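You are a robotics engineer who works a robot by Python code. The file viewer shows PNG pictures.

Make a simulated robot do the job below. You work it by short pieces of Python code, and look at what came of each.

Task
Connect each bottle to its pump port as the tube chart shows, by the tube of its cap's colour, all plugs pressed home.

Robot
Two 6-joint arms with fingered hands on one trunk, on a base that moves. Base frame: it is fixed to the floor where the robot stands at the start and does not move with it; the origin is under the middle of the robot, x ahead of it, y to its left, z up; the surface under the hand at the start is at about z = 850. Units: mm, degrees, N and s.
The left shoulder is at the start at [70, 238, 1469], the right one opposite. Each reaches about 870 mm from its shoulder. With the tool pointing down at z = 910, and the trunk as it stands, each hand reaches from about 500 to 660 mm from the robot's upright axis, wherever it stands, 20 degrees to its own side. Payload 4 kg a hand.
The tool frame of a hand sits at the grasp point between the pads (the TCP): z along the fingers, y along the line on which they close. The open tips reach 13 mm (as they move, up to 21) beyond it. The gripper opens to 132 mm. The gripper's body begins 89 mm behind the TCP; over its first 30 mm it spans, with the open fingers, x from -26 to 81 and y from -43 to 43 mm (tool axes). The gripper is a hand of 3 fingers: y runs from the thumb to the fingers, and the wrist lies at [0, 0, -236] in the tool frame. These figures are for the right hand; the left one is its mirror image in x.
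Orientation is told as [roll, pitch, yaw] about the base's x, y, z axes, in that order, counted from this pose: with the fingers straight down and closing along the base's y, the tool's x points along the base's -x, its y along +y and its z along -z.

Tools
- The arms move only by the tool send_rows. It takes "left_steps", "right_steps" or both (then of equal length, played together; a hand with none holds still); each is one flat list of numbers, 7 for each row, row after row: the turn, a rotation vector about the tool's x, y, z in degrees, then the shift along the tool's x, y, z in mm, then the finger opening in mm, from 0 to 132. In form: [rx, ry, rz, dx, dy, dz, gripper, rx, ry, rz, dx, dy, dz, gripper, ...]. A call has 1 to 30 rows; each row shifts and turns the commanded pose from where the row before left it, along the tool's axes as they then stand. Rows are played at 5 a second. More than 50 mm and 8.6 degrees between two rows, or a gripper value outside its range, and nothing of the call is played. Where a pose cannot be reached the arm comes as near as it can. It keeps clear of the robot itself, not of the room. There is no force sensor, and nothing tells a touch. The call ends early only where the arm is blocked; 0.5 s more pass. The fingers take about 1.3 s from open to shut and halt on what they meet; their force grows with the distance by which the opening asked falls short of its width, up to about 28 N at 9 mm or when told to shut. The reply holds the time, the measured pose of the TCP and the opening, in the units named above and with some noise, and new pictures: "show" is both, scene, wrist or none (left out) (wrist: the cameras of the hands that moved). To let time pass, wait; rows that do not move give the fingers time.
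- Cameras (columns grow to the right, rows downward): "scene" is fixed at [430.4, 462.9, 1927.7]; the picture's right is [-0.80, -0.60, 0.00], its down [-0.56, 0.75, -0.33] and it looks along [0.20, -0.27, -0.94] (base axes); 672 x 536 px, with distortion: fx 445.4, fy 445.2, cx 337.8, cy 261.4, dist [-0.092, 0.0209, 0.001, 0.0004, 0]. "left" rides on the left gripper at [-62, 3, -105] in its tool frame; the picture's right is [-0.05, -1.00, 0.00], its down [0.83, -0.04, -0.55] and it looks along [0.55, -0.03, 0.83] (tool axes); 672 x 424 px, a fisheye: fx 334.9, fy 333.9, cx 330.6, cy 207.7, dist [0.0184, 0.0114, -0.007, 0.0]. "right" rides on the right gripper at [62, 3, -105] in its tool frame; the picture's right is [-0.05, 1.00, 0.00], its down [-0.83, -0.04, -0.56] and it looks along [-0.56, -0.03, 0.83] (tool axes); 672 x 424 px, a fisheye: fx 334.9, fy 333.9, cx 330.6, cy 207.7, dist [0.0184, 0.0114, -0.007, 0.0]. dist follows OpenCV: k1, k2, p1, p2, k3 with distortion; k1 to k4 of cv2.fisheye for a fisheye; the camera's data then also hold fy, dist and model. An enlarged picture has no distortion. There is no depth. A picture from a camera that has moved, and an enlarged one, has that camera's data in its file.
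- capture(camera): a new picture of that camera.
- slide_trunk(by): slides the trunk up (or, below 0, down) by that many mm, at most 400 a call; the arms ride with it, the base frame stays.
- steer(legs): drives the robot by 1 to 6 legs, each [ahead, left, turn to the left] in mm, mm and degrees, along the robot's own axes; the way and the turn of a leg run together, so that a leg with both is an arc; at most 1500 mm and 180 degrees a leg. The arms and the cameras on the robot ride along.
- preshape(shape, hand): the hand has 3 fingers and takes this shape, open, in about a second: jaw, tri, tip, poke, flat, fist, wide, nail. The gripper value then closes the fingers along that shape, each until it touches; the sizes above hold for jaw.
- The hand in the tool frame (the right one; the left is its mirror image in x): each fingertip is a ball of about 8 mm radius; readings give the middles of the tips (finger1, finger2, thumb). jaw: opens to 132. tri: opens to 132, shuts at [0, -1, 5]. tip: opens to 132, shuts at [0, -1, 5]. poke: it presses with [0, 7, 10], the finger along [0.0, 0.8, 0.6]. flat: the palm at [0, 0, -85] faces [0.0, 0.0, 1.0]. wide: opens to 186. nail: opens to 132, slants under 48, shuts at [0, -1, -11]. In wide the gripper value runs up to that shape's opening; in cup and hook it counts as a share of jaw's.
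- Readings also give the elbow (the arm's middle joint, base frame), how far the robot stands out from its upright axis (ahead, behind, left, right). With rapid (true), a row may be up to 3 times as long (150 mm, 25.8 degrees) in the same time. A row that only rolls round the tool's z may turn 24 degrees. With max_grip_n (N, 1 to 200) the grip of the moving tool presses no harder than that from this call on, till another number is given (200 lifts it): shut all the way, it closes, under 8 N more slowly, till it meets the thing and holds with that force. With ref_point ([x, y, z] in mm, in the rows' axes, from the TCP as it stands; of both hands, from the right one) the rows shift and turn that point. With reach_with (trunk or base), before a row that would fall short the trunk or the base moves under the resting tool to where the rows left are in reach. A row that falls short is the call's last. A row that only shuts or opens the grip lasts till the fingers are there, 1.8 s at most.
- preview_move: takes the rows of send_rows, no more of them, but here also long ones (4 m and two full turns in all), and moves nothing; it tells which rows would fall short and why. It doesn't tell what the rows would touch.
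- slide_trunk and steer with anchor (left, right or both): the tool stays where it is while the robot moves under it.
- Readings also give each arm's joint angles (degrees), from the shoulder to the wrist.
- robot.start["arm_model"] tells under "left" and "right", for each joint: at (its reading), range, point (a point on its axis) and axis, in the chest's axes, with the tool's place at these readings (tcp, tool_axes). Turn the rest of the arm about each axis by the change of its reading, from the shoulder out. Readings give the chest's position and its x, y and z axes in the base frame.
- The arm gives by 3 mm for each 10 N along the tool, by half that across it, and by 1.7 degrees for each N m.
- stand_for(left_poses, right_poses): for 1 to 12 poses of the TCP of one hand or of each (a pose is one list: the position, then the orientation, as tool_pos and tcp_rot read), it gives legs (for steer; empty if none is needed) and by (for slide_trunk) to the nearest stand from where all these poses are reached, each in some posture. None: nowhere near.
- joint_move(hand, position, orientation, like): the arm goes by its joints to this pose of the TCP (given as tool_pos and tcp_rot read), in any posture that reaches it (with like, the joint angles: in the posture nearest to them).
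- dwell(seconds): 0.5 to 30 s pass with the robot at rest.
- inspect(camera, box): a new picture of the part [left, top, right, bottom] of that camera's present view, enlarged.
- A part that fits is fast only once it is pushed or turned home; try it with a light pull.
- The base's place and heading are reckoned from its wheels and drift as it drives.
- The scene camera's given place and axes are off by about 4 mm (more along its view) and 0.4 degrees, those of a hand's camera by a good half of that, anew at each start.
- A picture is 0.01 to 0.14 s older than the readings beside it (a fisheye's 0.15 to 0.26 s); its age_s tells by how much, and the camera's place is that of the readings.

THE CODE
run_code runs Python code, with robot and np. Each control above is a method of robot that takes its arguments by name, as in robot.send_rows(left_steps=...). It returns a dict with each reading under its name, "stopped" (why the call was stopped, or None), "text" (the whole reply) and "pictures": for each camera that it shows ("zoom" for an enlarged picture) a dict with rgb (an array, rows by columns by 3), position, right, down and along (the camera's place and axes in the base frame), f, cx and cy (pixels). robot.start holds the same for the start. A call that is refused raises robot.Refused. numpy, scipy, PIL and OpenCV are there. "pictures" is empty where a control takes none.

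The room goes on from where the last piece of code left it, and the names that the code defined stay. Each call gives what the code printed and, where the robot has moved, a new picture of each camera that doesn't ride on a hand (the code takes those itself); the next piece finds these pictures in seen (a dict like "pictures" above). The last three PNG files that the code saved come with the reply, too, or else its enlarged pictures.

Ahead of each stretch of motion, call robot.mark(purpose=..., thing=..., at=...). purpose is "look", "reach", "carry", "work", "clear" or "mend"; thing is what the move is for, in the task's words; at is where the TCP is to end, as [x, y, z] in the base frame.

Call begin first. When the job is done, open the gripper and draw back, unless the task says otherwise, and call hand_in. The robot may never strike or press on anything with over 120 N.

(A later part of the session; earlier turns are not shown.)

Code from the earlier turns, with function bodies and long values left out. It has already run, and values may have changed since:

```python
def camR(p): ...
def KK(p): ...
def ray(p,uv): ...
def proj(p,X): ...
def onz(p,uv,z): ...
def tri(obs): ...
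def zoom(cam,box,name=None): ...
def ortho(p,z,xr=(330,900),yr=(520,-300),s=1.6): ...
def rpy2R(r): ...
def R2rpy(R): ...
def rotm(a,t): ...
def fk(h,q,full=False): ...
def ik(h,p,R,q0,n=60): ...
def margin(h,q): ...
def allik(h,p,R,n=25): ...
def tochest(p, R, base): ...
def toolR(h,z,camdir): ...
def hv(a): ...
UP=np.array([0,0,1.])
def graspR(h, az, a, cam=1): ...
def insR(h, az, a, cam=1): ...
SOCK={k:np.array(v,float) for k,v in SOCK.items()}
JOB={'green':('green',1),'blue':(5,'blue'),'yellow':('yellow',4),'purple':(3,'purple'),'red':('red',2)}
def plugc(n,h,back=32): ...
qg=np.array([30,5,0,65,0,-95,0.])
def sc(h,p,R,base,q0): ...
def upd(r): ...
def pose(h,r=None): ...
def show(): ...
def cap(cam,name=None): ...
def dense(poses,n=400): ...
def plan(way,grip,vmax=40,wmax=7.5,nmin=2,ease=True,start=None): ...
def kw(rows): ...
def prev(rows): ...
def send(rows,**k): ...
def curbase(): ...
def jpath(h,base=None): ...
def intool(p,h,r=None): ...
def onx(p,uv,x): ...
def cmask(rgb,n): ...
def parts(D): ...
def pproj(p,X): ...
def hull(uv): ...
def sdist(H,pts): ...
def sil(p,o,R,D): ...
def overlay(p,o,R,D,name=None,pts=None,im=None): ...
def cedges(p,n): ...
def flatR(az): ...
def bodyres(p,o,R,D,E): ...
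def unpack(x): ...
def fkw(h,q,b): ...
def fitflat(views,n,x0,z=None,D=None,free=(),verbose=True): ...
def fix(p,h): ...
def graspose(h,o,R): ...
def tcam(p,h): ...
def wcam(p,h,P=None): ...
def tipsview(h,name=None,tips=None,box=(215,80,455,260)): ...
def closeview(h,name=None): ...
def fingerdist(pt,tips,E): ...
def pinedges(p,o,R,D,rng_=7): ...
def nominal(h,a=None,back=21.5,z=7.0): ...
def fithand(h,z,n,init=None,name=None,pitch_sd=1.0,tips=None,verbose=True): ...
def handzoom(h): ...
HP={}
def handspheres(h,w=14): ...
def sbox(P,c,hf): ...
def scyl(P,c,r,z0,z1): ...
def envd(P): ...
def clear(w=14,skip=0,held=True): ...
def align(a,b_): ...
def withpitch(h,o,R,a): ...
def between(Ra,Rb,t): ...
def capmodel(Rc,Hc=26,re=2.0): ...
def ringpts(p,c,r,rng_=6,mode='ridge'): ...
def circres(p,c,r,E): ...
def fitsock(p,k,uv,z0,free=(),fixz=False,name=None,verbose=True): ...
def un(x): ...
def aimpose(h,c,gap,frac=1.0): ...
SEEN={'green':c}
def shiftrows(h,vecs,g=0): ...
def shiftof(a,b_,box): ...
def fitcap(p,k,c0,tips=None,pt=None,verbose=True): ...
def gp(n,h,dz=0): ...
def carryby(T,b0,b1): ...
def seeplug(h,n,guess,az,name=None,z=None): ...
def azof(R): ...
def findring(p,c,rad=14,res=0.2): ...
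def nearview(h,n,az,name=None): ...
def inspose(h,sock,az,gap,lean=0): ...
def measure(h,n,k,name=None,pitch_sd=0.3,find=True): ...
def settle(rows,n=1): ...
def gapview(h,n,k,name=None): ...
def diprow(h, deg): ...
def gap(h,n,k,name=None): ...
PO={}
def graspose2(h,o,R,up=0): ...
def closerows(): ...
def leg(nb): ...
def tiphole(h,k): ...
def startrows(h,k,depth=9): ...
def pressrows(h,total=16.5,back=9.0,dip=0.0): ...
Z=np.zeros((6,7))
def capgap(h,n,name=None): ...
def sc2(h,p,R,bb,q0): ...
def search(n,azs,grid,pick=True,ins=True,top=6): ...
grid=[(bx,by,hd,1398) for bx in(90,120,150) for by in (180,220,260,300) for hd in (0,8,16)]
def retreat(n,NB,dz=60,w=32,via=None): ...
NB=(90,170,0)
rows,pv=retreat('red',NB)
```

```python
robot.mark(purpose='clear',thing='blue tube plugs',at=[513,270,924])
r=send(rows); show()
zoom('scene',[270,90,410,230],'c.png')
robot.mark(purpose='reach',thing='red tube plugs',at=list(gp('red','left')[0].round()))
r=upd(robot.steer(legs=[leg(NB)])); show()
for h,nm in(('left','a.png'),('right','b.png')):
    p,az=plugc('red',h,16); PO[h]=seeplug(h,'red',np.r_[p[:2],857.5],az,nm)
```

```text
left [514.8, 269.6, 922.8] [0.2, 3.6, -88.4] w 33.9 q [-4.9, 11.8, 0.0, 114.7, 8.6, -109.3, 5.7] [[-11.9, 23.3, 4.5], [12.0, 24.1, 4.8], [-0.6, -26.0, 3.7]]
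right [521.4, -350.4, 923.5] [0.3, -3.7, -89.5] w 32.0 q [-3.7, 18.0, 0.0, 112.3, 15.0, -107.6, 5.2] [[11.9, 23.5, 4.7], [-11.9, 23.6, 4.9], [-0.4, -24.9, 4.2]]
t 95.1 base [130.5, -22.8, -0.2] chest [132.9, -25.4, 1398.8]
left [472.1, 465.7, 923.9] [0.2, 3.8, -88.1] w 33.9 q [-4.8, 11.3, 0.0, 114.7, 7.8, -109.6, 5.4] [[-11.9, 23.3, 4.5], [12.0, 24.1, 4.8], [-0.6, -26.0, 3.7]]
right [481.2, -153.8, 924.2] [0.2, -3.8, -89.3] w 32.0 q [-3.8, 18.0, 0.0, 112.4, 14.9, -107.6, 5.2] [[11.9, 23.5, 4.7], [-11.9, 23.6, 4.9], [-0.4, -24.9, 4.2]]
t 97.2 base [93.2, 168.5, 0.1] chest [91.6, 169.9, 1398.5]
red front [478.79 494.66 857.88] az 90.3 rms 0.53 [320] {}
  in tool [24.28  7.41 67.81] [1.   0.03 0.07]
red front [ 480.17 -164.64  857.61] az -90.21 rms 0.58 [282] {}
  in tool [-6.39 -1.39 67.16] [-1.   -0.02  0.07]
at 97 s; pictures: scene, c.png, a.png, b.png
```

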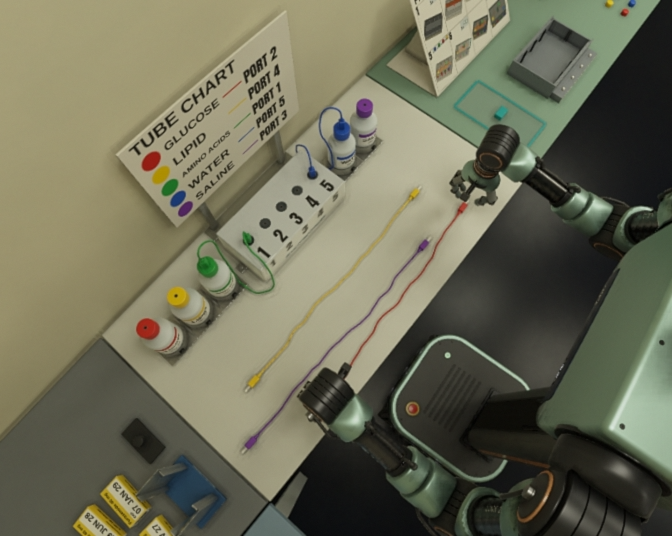

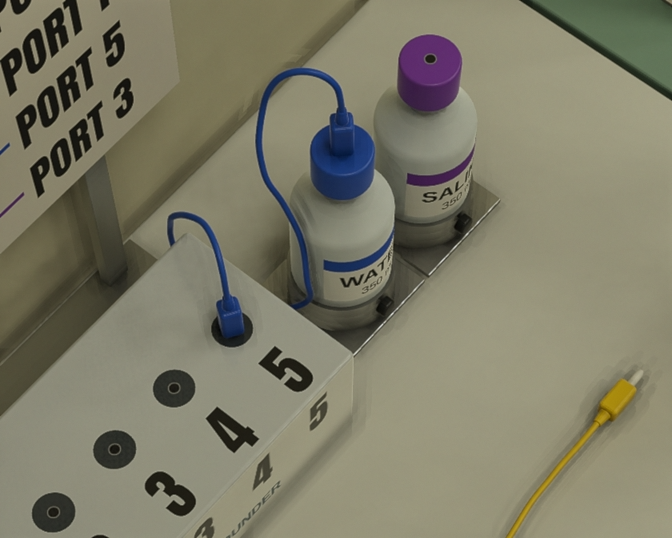

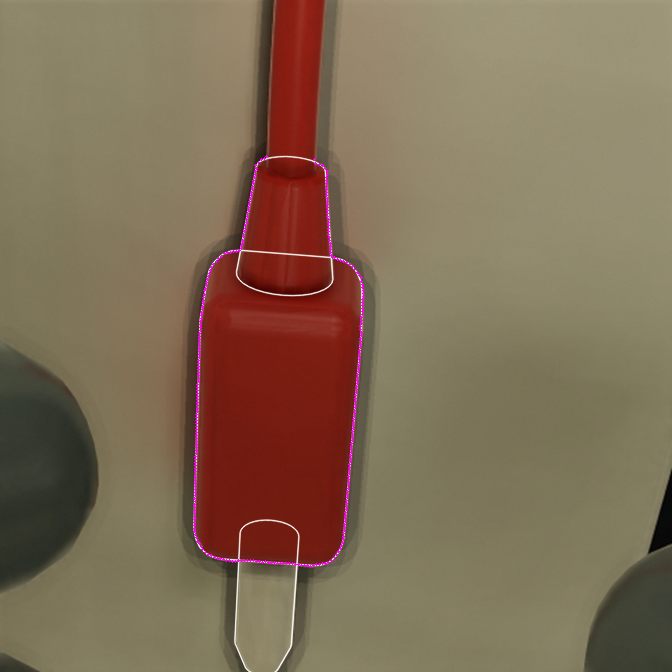

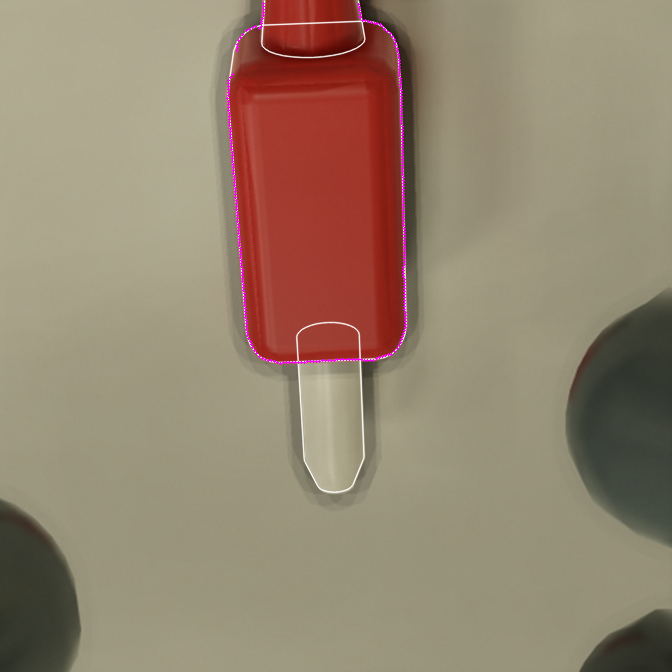

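```python
GT={'left':np.array([20.8,1.0,9.5]),'right':np.array([-20.4,0.1,10.0])}
G={h:graspose2(h,*PO[h],2.5) for h in PO}; print({h:G[h][0] for h in G})
r=send(settle(plan({h:[G[h]] for h in G},{'left':(29,26),'right':(28,26)},vmax=22))); show()
for h,nm in(('left','a.png'),('right','b.png')): PO[h]=nearview(h,'red',azof(PO[h][1]),nm)
```

```text
{'left': array([477.9 , 473.24, 868.4 ]), 'right': array([ 480.15, -143.59,  868.66])}
left [478.4, 472.2, 867.8] [-0.1, 3.9, -89.7] w 25.4 q [-5.2, 10.6, 0.0, 104.8, 6.8, -99.5, 2.4] [[-12.0, 21.2, 5.8], [12.1, 21.5, 4.0], [0.1, -22.4, 4.6]]
right [480.8, -144.8, 868.4] [0.2, -4.0, -90.2] w 26.1 q [-5.2, 12.5, 0.0, 104.6, 8.5, -99.0, 2.8] [[12.3, 20.9, 4.9], [-12.2, 20.8, 5.0], [-0.1, -21.7, 3.6]]
t 98.4 base [93.2, 168.5, 0.1] chest [91.4, 167.8, 1397.6]
red front [479.02 493.08 858.21] az 90.29 rms 0.63 [341] {}
  in tool [20.18  0.75 10.99] [1.   0.   0.07]
red front [ 480.97 -168.35  857.49] az -90.04 rms 0.69 [333] {}
  in tool [-22.73   0.21  12.53] [-1.    0.    0.07]
at 98 s; pictures: scene, a.png, b.png
```

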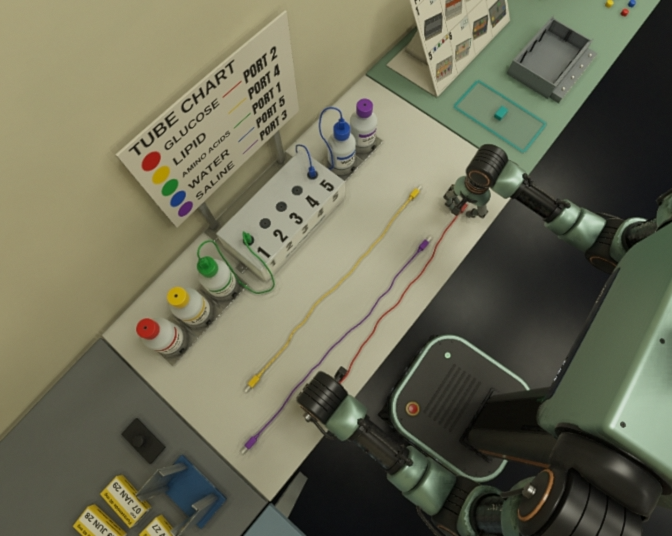

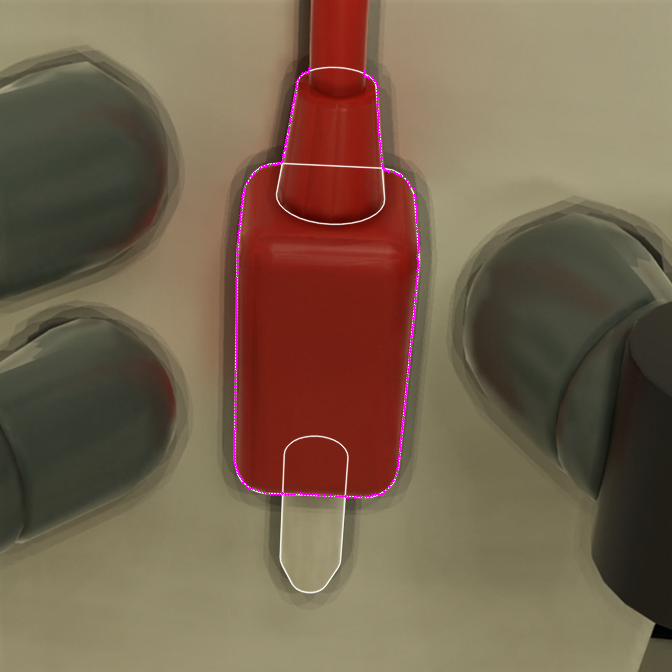

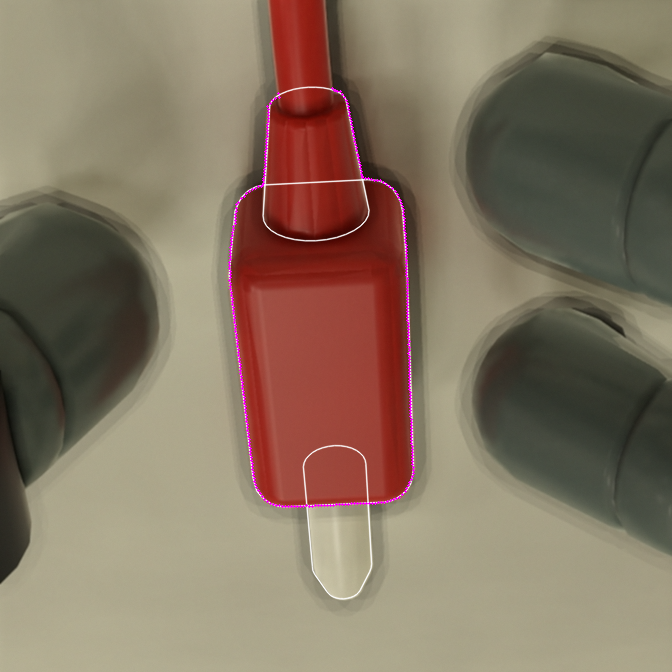

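```python
rows=closerows(); rows['left'][0,5]=2.5; rows['left'][0,3]+=0.5; rows['right'][0,5]=3.0; rows['right'][0,3]-=0.3; print(rows['left'][0],rows['right'][0])
r=send(rows,max_grip_n=7); show()
for h,nm in(('left','a.png'),('right','b.png')): HP[h]=fithand(h,handzoom(h),'red',nominal(h,4,21,8),nm,pitch_sd=0.3)
```

```text
[ 0.    0.    0.   -0.12 -0.25  2.5  21.  ] [ 0.    0.    0.   -2.63  0.11  3.   22.  ]
left [479.9, 471.8, 866.0] [0.0, 3.9, -89.7] w 9.9 q [-5.2, 10.7, 0.0, 104.5, 6.8, -99.1, 2.4] [[-11.9, 11.8, 6.1], [12.7, 12.4, 5.1], [0.4, -13.4, 3.8]]
right [481.5, -147.7, 865.2] [0.2, -4.0, -90.2] w 11.8 q [-5.2, 13.1, 0.0, 103.9, 9.1, -98.3, 2.9] [[12.3, 12.7, 4.8], [-11.5, 13.1, 4.8], [-1.0, -14.1, 4.0]]
t 100.0 base [93.2, 168.5, 0.1] chest [91.5, 167.8, 1397.6]
left front [19.88 -0.44  8.81] axis [ 1.   -0.05  0.06] tip [35.97 -1.29  9.81] d(roll,pitch,yaw) [ 1.5   0.46 -3.02] rms 0.81 225 83
right front [-19.63  -1.78   9.34] axis [-1.   -0.06  0.07] tip [-35.72  -2.76  10.41] d(roll,pitch,yaw) [-1.51 -0.22 -3.47] rms 0.75 242 83
at 100 s; pictures: scene, a.png, b.png
```

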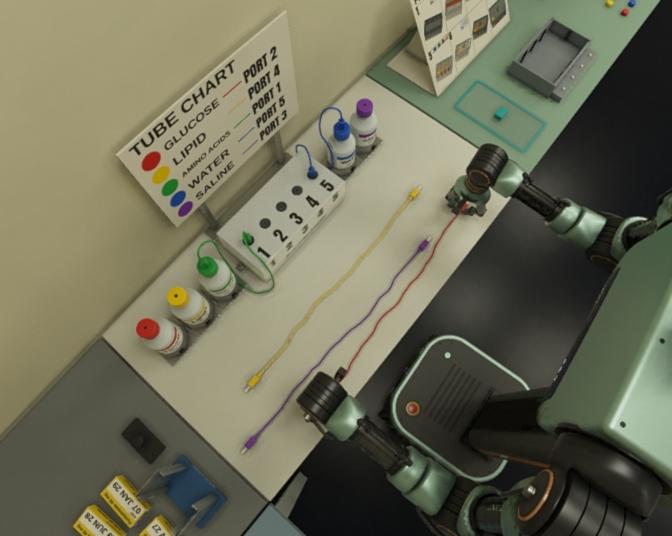

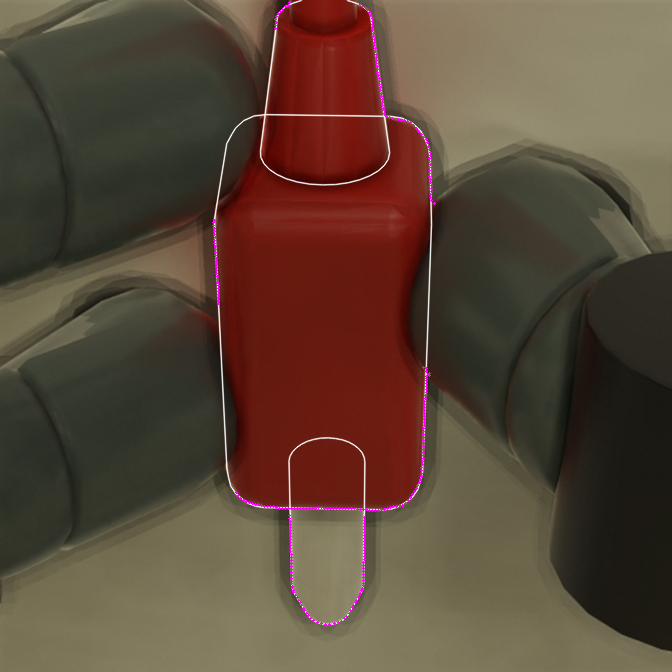

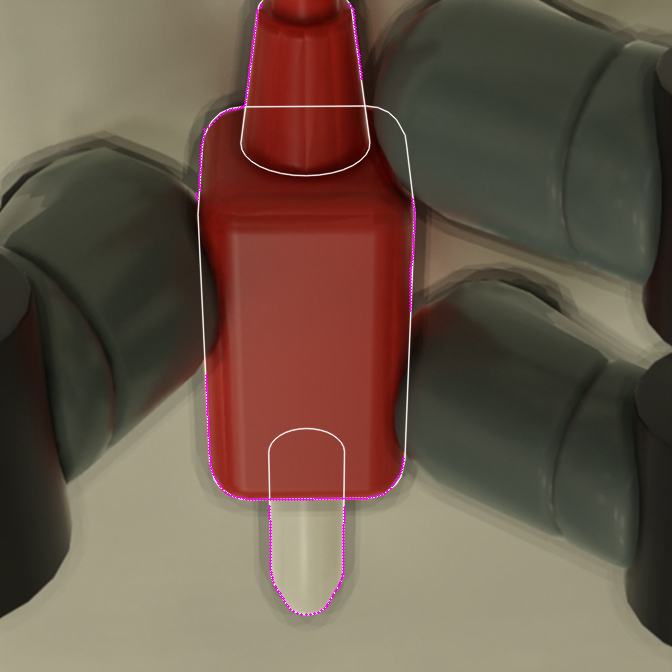

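```python
NB=(140,380,0); cb=curbase()
El=inspose('left',SOCK['red'],-24,12,1.0); Er=inspose('right',SOCK[2],20,14,2.0)
(pl_,Rl_),(pr_,Rr_)=pose('left'),pose('right')
Ml=(carryby((np.array([680,615,1075.]),np.eye(3)),NB,cb)[0],between(Rl_,El[1],.65)); Mr=(carryby((np.array([670,175,1050.]),np.eye(3)),NB,cb)[0],between(Rr_,Er[1],.65))
way={'left':[(pl_+[8,-8,60],between(Rl_,Ml[1],.25)),(np.array([540,425,1025.]),between(Rl_,Ml[1],.68)),Ml],'right':[(pr_+[8,15,60],between(Rr_,Mr[1],.25)),(np.array([535,-75,1010.]),between(Rr_,Mr[1],.68)),Mr]}
rows=plan(way,{'left':0,'right':0},vmax=32,wmax=6.5); pv=prev(rows); clear(skip=2); print(np.c_[jpath('left'),jpath('right')][::2])
assert 'every row' in pv['text']
robot.mark(purpose='carry',thing='red tube to the glucose bottle and port 2',at=list(El[0].round()))
r=send(rows); show()
r=upd(robot.steer(legs=[leg(NB)])); show()
for h,nm in(('left','b.png'),('right','c.png')): HP[h]=fithand(h,handzoom(h),'red',HP[h],None,pitch_sd=0.3)
pl,_=cap('left','a.png'); pr,_=cap('right','b.png'); zoom('scene',[110,170,380,440],'c.png');
```

```text
13 rows: every row is in reach
left fingertips at the last pose, as now bent (base frame): [[646.0, 402.0, 1084.0], [640.0, 417.0, 1066.0], [624.0, 392.0, 1069.0]]
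right fingertips at the last pose, as now bent (base frame): [[639.0, -36.0, 1060.0], [632.0, -49.0, 1041.0], [617.0, -24.0, 1044.0]]
left {'table': (26, 2)}
right {'table': (25, 2)}
hands apart 392
[[ -6.  11. 105.   7. -99.   2.   0.  -6.  13. 104.   9. -98.   3.   0.]
 [ -7.  16. 110.  17. -98.   9.   0.  -8.  18. 110.  18. -97.  10.   0.]
 [-11.  28. 117.  35. -92.  23.   0. -11.  28. 118.  34. -91.  24.   0.]
 [-14.  38. 123.  48. -80.  36.   0. -15.  36. 124.  44. -81.  36.   0.]
 [-14.  44. 125.  55. -68.  45.   0. -16.  37. 127.  47. -71.  45.   0.]
 [-11.  42. 123.  57. -61.  49.   0. -13.  32. 125.  46. -65.  48.   0.]
 [ -6.  36. 118.  57. -57.  48.   0.  -8.  24. 121.  44. -60.  48.   0.]]
left [631.8, 403.8, 1074.4] [24.0, -52.0, -66.0] w 10.5 q [-4.0, 34.1, 0.0, 117.2, 57.0, -56.2, 48.1] [[-12.6, 12.2, 5.2], [12.7, 12.4, 5.1], [0.0, -15.6, 3.8]]
right [622.9, -35.9, 1050.1] [24.8, 51.0, -116.2] w 11.8 q [-6.3, 22.0, 0.0, 119.2, 44.2, -59.2, 47.4] [[12.3, 12.7, 4.8], [-11.5, 13.1, 4.8], [-1.0, -14.1, 4.0]]
t 103.1 base [93.2, 168.5, 0.1] chest [91.7, 168.3, 1397.6]
left [680.2, 611.4, 1073.2] [24.0, -52.0, -66.3] w 10.5 q [-4.0, 34.1, 0.0, 117.1, 57.0, -56.2, 48.1] [[-12.6, 12.2, 5.2], [12.7, 12.4, 5.1], [0.0, -15.6, 3.8]]
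right [670.5, 172.6, 1049.7] [24.8, 50.9, -116.4] w 11.8 q [-6.3, 22.0, 0.0, 119.2, 44.2, -59.2, 47.4] [[12.3, 12.7, 4.8], [-11.5, 13.1, 4.8], [-1.0, -14.1, 4.0]]
t 105.3 base [140.5, 376.0, -0.1] chest [141.0, 379.6, 1399.2]
left front [20.33 -0.94  8.57] axis [ 1.   -0.08  0.05] tip [36.41 -2.18  9.43] d(roll,pitch,yaw) [ 0.57  0.41 -1.38] rms 1.23 240 34
right front [-20.13  -2.11   9.13] axis [-0.99 -0.09  0.04] tip [-36.2   -3.59   9.75] d(roll,pitch,yaw) [-0.28 -1.51 -1.85] rms 1.41 242 62
at 105 s; pictures: scene, a.png, b.png, c.png
```

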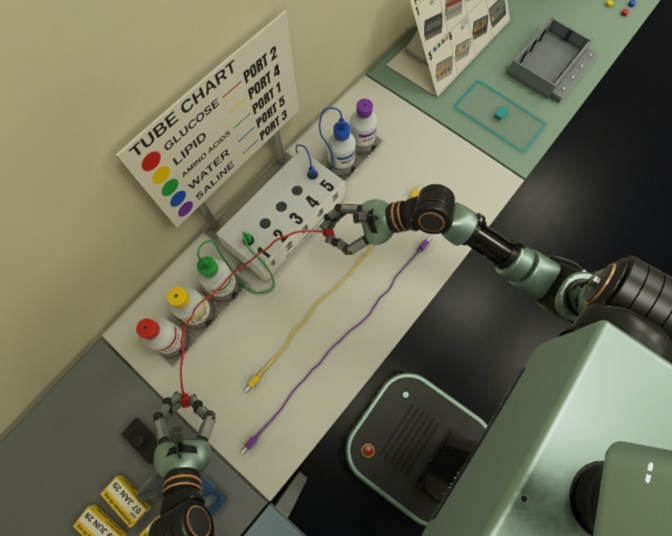

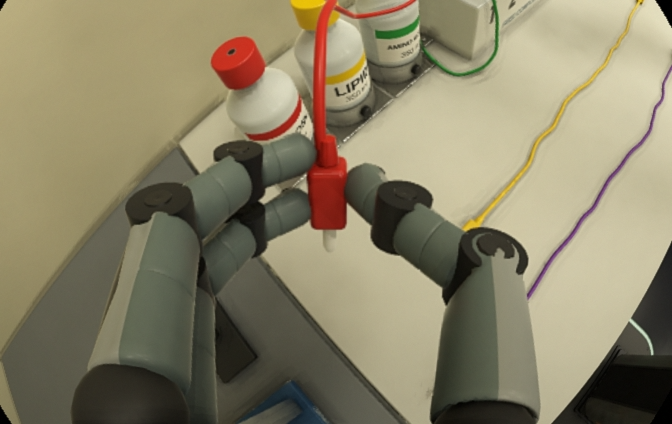

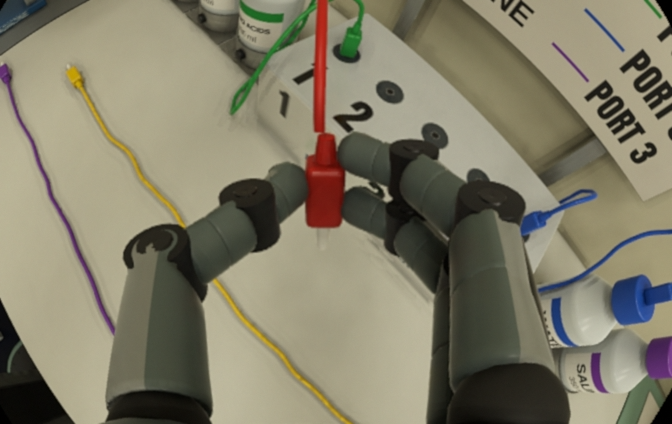

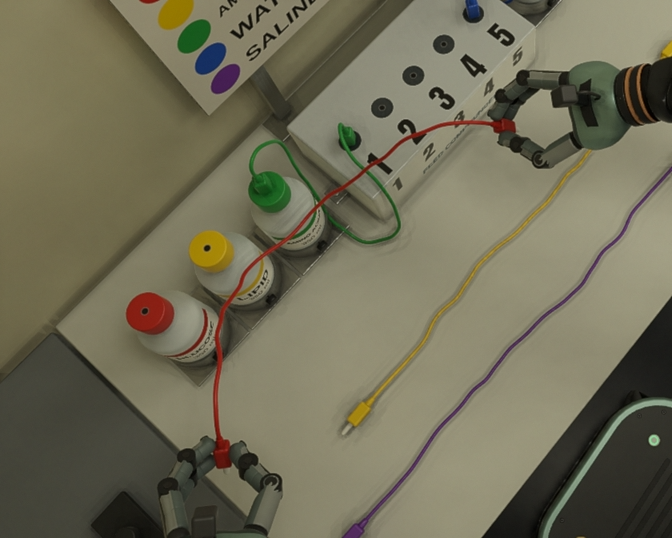

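```python
def spot(h,k):
    p0,_=cap(h); u=proj(wcam(p0,h),SOCK[k]); zp=zoom(h,[max(0,u[0]-56),max(0,u[1]-56),u[0]+56,u[1]+56]); w=wcam(zp,h)
    g=findring(w,SOCK[k],18); c=fitsock(w,k,pproj(w,g[None])[0],SOCK[k][2],fixz=True); print('  off',c-SOCK[k]); SEEN[k]=c; return c
spot('left','red'); spot('right',2)
El=inspose('left',SEEN['red'],-24,12,1.0); Er=inspose('right',SEEN[2],20,13,1.5)
print('dips',[np.degrees(np.arcsin(-E[1][2,2])).round(1) for E in(El,Er)])
(pl_,Rl_),(pr_,Rr_)=pose('left'),pose('right')
way={'left':[(np.array([705,580,1060.]),between(Rl_,El[1],.7)),(np.array([790,585,1063.]),El[1]),El],
     'right':[(np.array([700,208,1003.]),between(Rr_,Er[1],.7)),(np.array([780,206,992.]),Er[1]),Er]}
def check_down(way,**k):
    E={h:way[h][-1] for h in way}; r2=plan({h:[(E[h][0]-UP*38,E[h][1])] for h in E},{h:0 for h in E},start=E)
    rows=plan(way,{h:0 for h in way},**k); pv=prev({h:np.vstack([rows[h],r2[h]]) for h in rows}); clear(); print(np.hstack([jpath(h) for h in way])[::2]); return rows,pv
rows,pv=check_down(way,vmax=26,wmax=6.5)
```

```text
red [ 862.51  564.05 1015.  ] {} rms 1.05 133 38
  off [ 2.21 -0.55  0.  ]
2 [839.73 213.22 940.  ] {} rms 0.79 60 60
  off [-1.47  3.92  0.  ]
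dips [np.float64(4.1), np.float64(3.7)]
17 rows: every row is in reach
left fingertips at the last pose, as now bent (base frame): [[865.0, 572.0, 1040.0], [865.0, 575.0, 1016.0], [853.0, 549.0, 1026.0]]
right fingertips at the last pose, as now bent (base frame): [[842.0, 199.0, 965.0], [842.0, 197.0, 941.0], [832.0, 223.0, 951.0]]
left {'red': (12, 13)}
right {'pump': (13, 14), 'plug 1': (26, 15)}
hands apart 295
[[ -5.  35. 117.  58. -55.  48.   0.  -7.  21. 120.  43. -60.  47.   0.]
 [ -8.  33. 117.  57. -50.  48.   0. -10.  18. 119.  43. -53.  45.   0.]
 [-12.  28. 117.  57. -41.  46.   0. -14.  13. 115.  45. -42.  39.   0.]
 [-12.  22. 114.  60. -34.  40.   0. -14.   7. 109.  53. -33.  29.   0.]
 [ -9.  17. 107.  68. -29.  31.   0. -11.   4. 100.  69. -25.  13.   0.]
 [ -2.  13.  97.  79. -25.  19.   0.  -3.   2.  87.  92. -21.  -8.   0.]
 [  6.  10.  87.  84. -25.  12.   0.   5.   1.  76. 105. -21. -21.   0.]
 [ 14.   7.  78.  83. -26.   9.   0.  10.   1.  69. 107. -21. -24.   0.]]
at 105 s; pictures: scene, 282_zoom.png, 284_zoom.png
```

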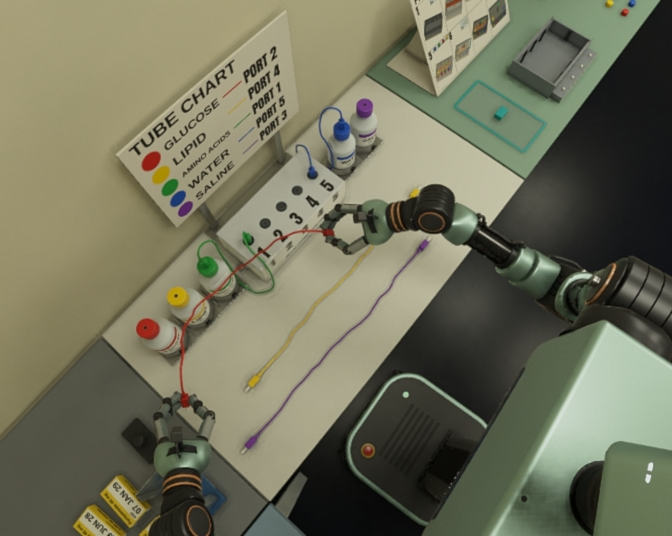

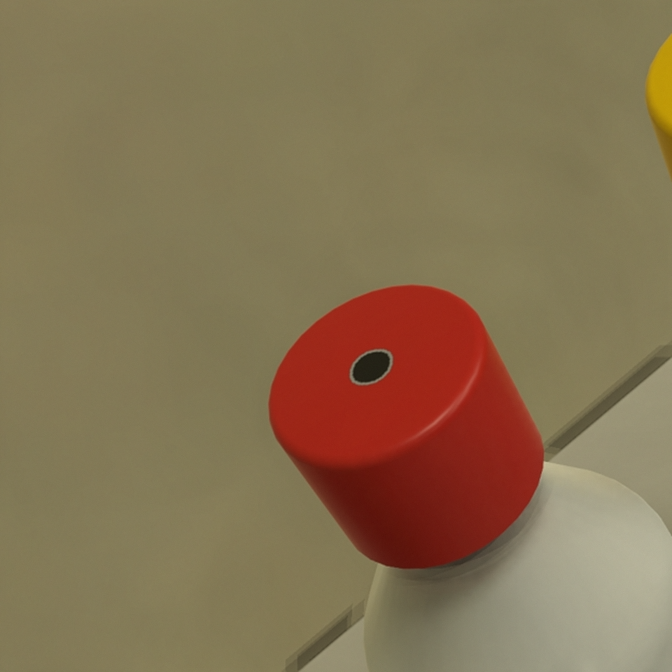

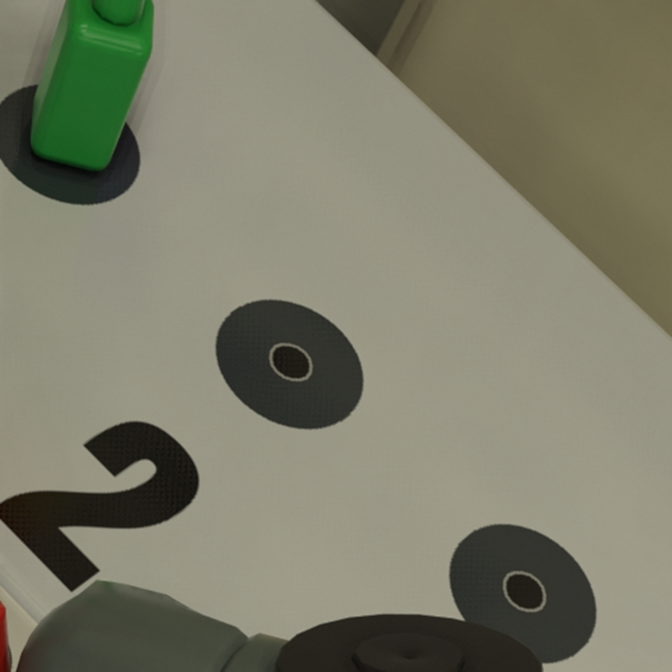

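```python
r=send(settle(rows)); show()
cl=measure('left','red','red','a.png'); cr=measure('right','red',2,'b.png'); zoom('scene',[115,180,315,380],'c.png');
```

```text
left [856.8, 564.9, 1066.2] [48.0, -84.3, -71.7] w 10.4 q [15.1, 6.3, 0.0, 77.5, 81.7, -25.5, 9.8] [[-12.6, 12.2, 5.2], [12.7, 12.4, 5.1], [0.0, -15.6, 3.8]]
right [832.1, 208.2, 990.4] [56.5, 83.9, -103.8] w 11.7 q [11.8, 0.8, 0.0, 68.0, 108.7, -20.9, -25.5] [[12.3, 12.7, 4.8], [-11.5, 13.1, 4.8], [-0.1, -13.8, 3.0]]
t 108.9 base [140.5, 375.9, -0.1] chest [142.5, 375.7, 1397.4]
red [ 863.56  562.37 1014.96] {} rms 0.67 196 60
left tip-hole [-0.46  0.08 13.86] axis [-0.03  0.   -1.  ] front in tool [20.69 -1.07  8.65] [ 1.   -0.09  0.04] hand dip 3.8
2 [839.28 209.35 940.58] {} rms 0.88 58 60
right tip-hole [-0.14  2.32 12.88] axis [-0.02  0.01 -1.  ] front in tool [-20.15  -2.4    9.24] [-0.99 -0.11  0.04] hand dip 3.4
at 109 s; pictures: scene, a.png, b.png, c.png
```

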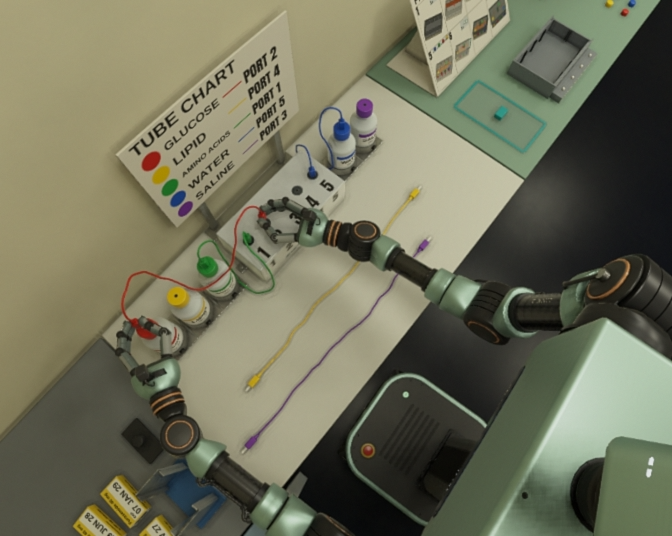

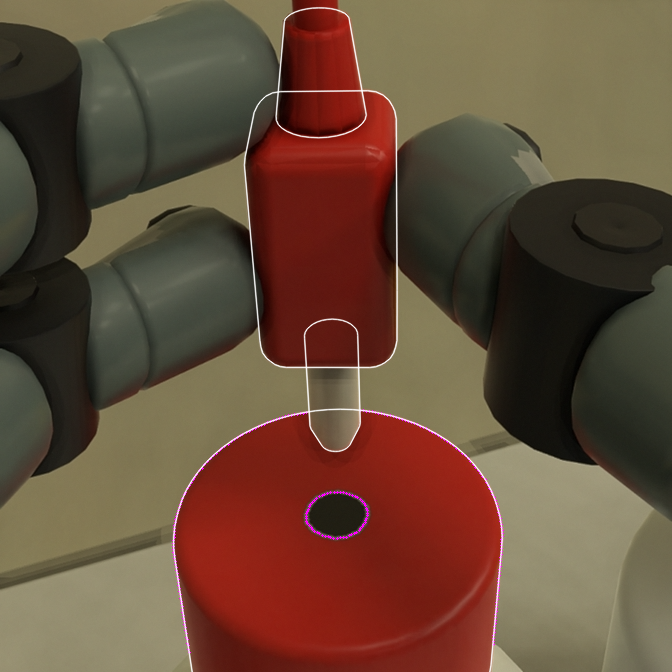

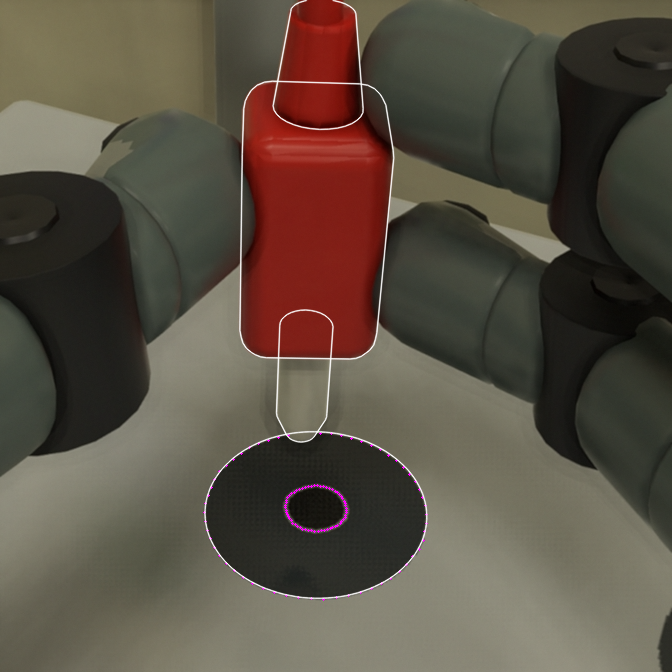

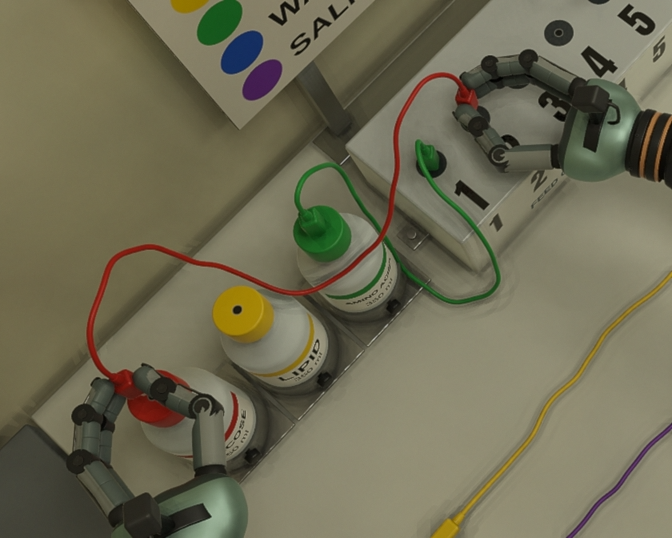

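```python
rows=plan({'left':[aimpose('left',cl,3,0.6)],'right':[aimpose('right',cr,3,0.3)]},{'left':0,'right':0},vmax=8)
r=send(settle(rows,2)); show()
cl=measure('left','red','red','a.png'); cr=measure('right','red',2,'b.png')
```

```text
left [855.5, 564.4, 1054.1] [56.2, -84.3, -80.2] w 10.4 q [15.1, 6.3, 0.0, 74.8, 89.1, -25.4, 1.5] [[-12.6, 12.2, 5.2], [12.7, 12.4, 5.1], [0.0, -15.6, 3.8]]
right [833.3, 206.1, 980.2] [59.2, 83.4, -100.7] w 11.7 q [12.6, 1.4, 0.0, 65.1, 113.6, -22.4, -30.7] [[12.3, 12.7, 4.8], [-11.5, 13.1, 4.8], [-0.1, -13.8, 3.0]]
t 109.7 base [140.6, 375.9, -0.1] chest [142.7, 375.5, 1397.4]
red [ 863.56  561.48 1014.72] {} rms 0.72 176 44
left tip-hole [-1.23  0.48  2.01] axis [-0.02  0.   -1.  ] front in tool [20.75 -1.1   8.72] [ 1.   -0.09  0.04] hand dip 3.2
2 [840.77 209.66 939.73] {} rms 0.86 55 48
right tip-hole [-0.34 -0.4   3.54] axis [-0.02  0.   -1.  ] front in tool [-20.13  -2.4    9.22] [-0.99 -0.11  0.04] hand dip 3.4
at 110 s; pictures: scene, a.png, b.png
```

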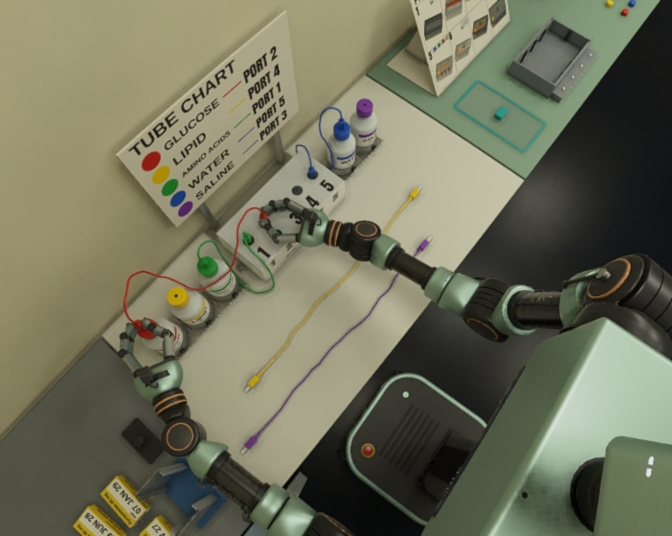

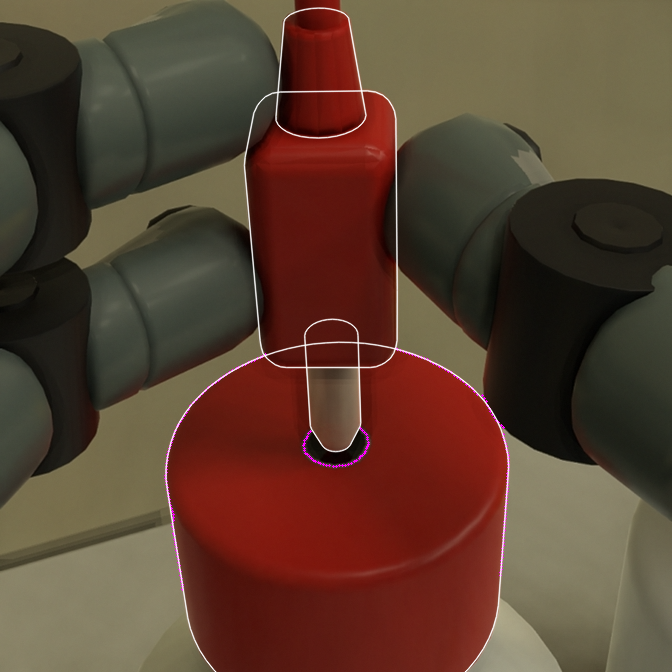

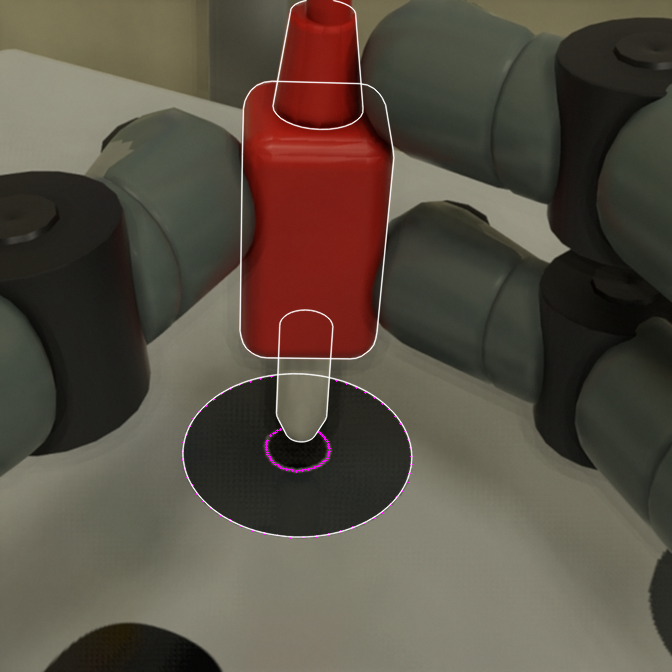

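```python
robot.mark(purpose='work',thing='press the red plugs home in the glucose bottle and port 2',at=[856,564,1035])
r=send(settle({'left':startrows('left','red'),'right':startrows('right',2)})); show()
zoom('left',[245,135,417,307],'a.png'); zoom('right',[245,135,417,307],'b.png');
```

```text
left [856.1, 563.6, 1046.6] [58.0, -84.4, -82.0] w 9.5 q [15.8, 5.9, 0.0, 72.1, 93.3, -25.4, -3.5] [[-12.6, 12.2, 5.2], [12.7, 12.4, 5.1], [0.0, -14.2, 4.3]]
right [832.3, 206.6, 968.4] [60.9, 83.7, -99.1] w 11.7 q [13.7, 1.2, 0.0, 61.3, 119.4, -23.7, -37.1] [[12.3, 12.7, 4.8], [-11.5, 13.1, 4.8], [-0.1, -13.8, 3.0]]
t 111.0 base [140.5, 375.9, -0.1] chest [140.5, 378.1, 1397.5]
at 111 s; pictures: scene, a.png, b.png
```

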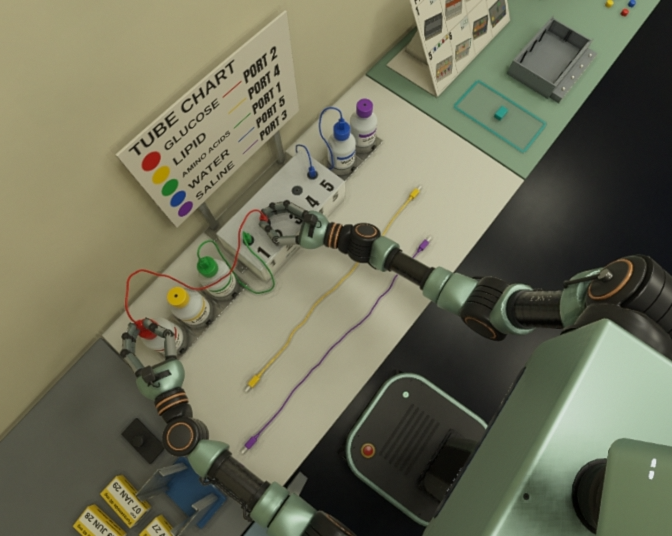

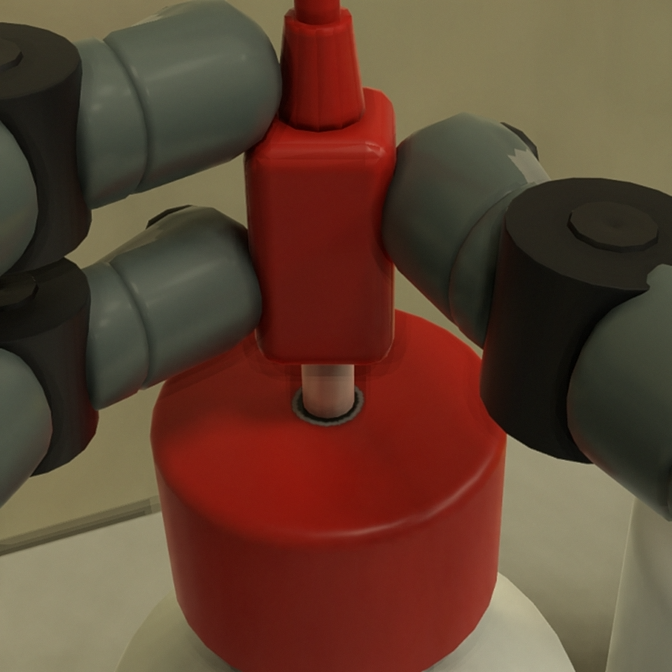

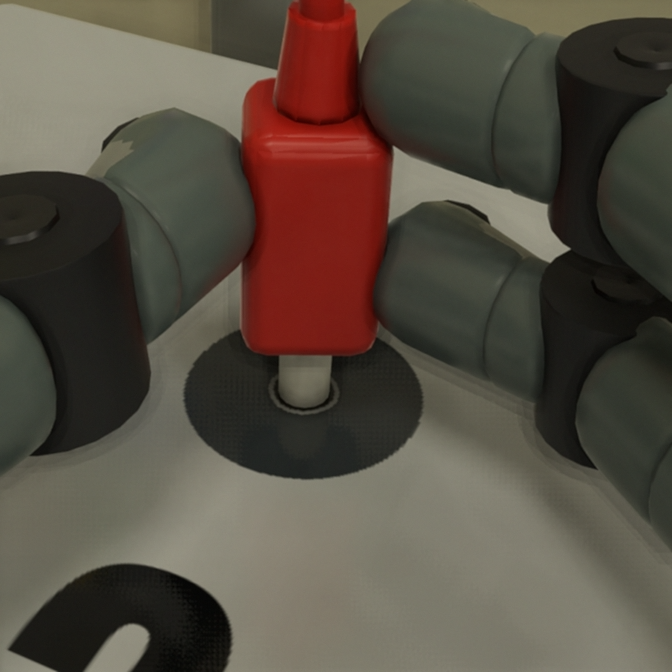

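```python
def pressboth(dl=0.6,dr=0.8):
    rows={'left':np.vstack([pressrows('left',dip=dl),Z]),'right':np.vstack([Z,pressrows('right',dip=dr)])}
    rows={h:np.vstack([rows[h],shiftrows(h,[[0,0,3.2]])]) for h in rows}
    return send(settle(rows,2),max_grip_n=15)
r=pressboth(); show()
capgap('left','red','a.png'); g=gap('right','red',2,'b.png'); zoom('scene',[115,180,315,380],'c.png');
```

```text
left [856.7, 564.5, 1036.5] [52.2, -83.9, -76.0] w 9.5 q [15.5, 6.0, 0.0, 71.7, 93.0, -25.4, -3.6] [[-12.3, 9.1, 5.3], [12.0, 12.1, 4.1], [0.0, -14.2, 4.3]]
right [833.7, 207.0, 961.3] [53.3, 82.9, -106.8] w 10.5 q [13.5, 1.0, 0.0, 61.0, 118.8, -23.1, -37.0] [[11.8, 11.6, 3.8], [-12.7, 12.6, 4.8], [-0.7, -13.2, 3.8]]
t 115.0 base [140.6, 375.9, -0.1] chest [144.6, 375.3, 1398.2]
left front z 1015.2 cap z 1014.7
right gap [ 0.07  0.01 -0.05] front in tool [-20.83  -2.58   9.48] 28
at 115 s; pictures: scene, a.png, b.png, c.png
```

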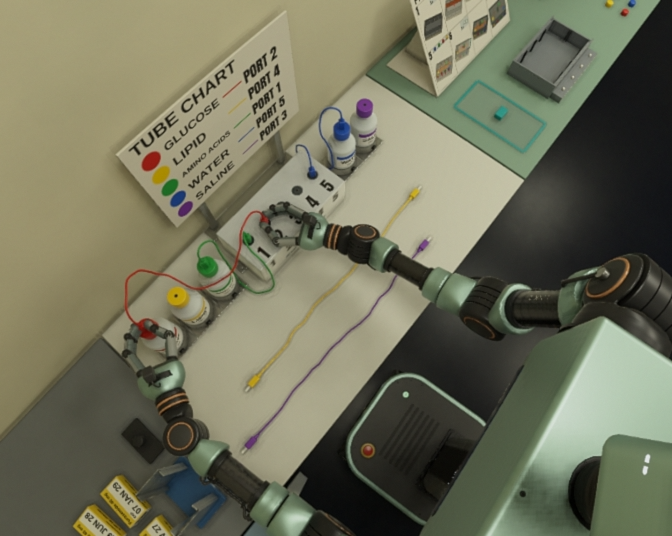

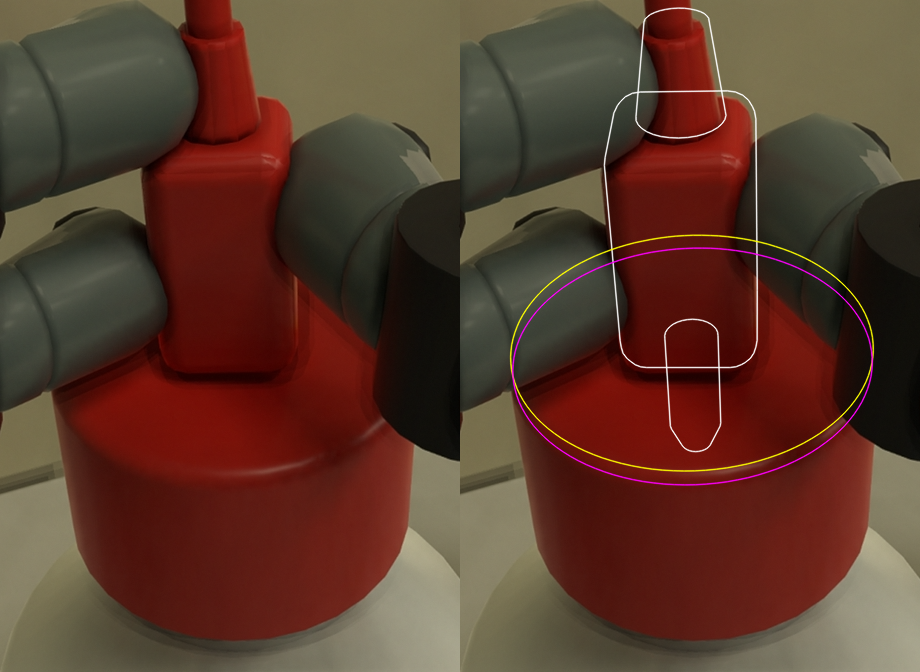

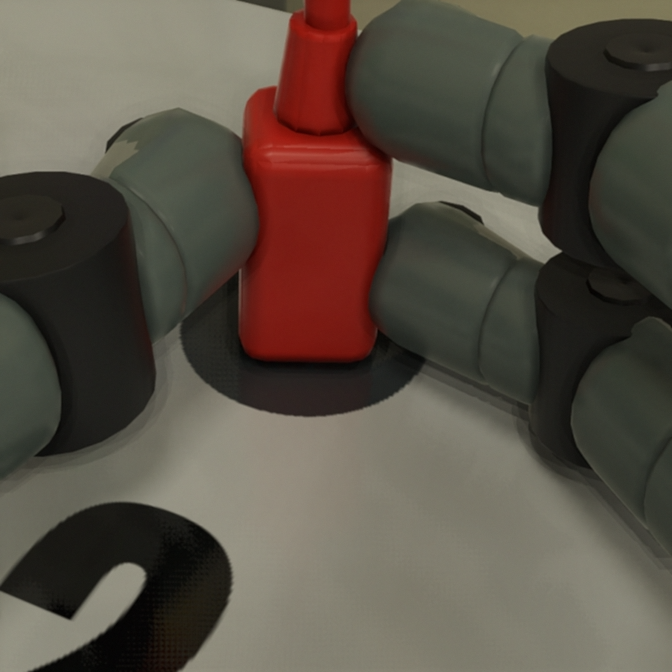

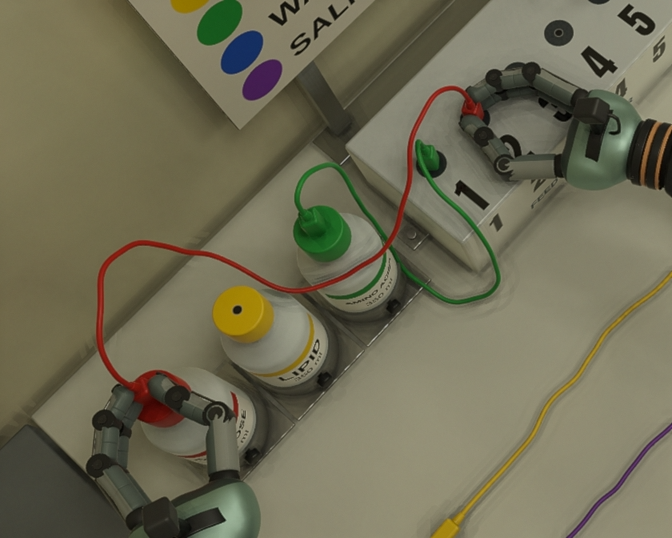

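```python
search('yellow',(-20,3),[(bx,by,hd,1398) for bx in(110,140,170) for by in (240,280,320,376) for hd in (-8,0,8)],top=10)
zoom('left',[285,195,375,285],'a.png');
```

```text
(5, (140, 320, -8, 1398), array([17.,  7., 14., 24., 14.,  5.]))
(4, (170, 320, -8, 1398), array([16.,  6., 13., 22., 12.,  4.]))
(3, (110, 320, -8, 1398), array([18.,  9., 15., 26., 16.,  3.]))
(2, (110, 376, -8, 1398), array([ 4.,  2., 13., 29., 20.,  8.]))
(-1, (140, 376, -8, 1398), array([ 1., -1., 12., 27., 18., 14.]))
(-4, (140, 280, -8, 1398), array([17.,  7., 15., 22., 12., -4.]))
(-5, (170, 280, -8, 1398), array([16.,  6., 13., 20., 10., -5.]))
(-5, (170, 376, -8, 1398), array([-2., -5., 12., 25., 16., 17.]))
(-13, (170, 240, -8, 1398), array([ 17.,   8.,  15.,  19.,   9., -13.]))
(-50, (110, 240, -8, 1398), array([ 20.,  10.,  19.,  23.,  13., -50.]))
at 115 s; pictures: a.png
```

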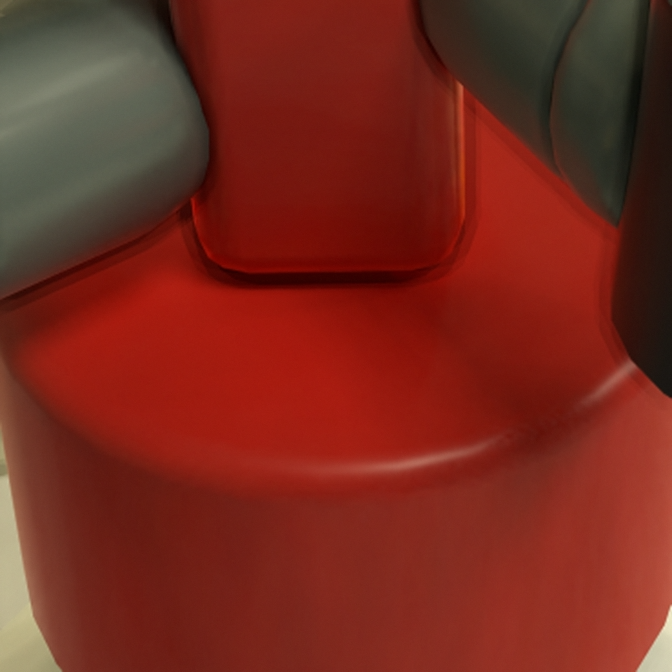

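```python
search('yellow',(-25,6),[(bx,by,hd,cz) for bx in(110,140) for by in (300,330,360) for hd in (-16,-12,-8,0) for cz in (1398,1350)],top=10)
```

```text
(9, (110, 330, -8, 1398), array([17.,  9., 21., 27., 17., 12.]))
(7, (110, 300, -8, 1398), array([18.,  9., 22., 25., 15.,  7.]))
(7, (110, 360, -8, 1398), array([ 9.,  7., 19., 29., 19., 11.]))
(7, (140, 330, -8, 1398), array([15.,  7., 19., 24., 15.,  9.]))
(6, (140, 360, -16, 1398), array([15.,  6., 11., 29., 19.,  8.]))
(6, (140, 360, -12, 1398), array([16.,  6., 15., 27., 17., 11.]))
(4, (110, 300, 0, 1350), array([ 5.,  4., 27., 16.,  8., 10.]))
(4, (140, 330, -12, 1398), array([16.,  6., 16., 25., 15.,  4.]))
(4, (140, 360, -8, 1398), array([ 6.,  4., 18., 26., 16., 16.]))
(3, (140, 300, -8, 1398), array([17.,  7., 20., 23., 13.,  3.]))
at 115 s; pictures: none, as the robot has not moved
```

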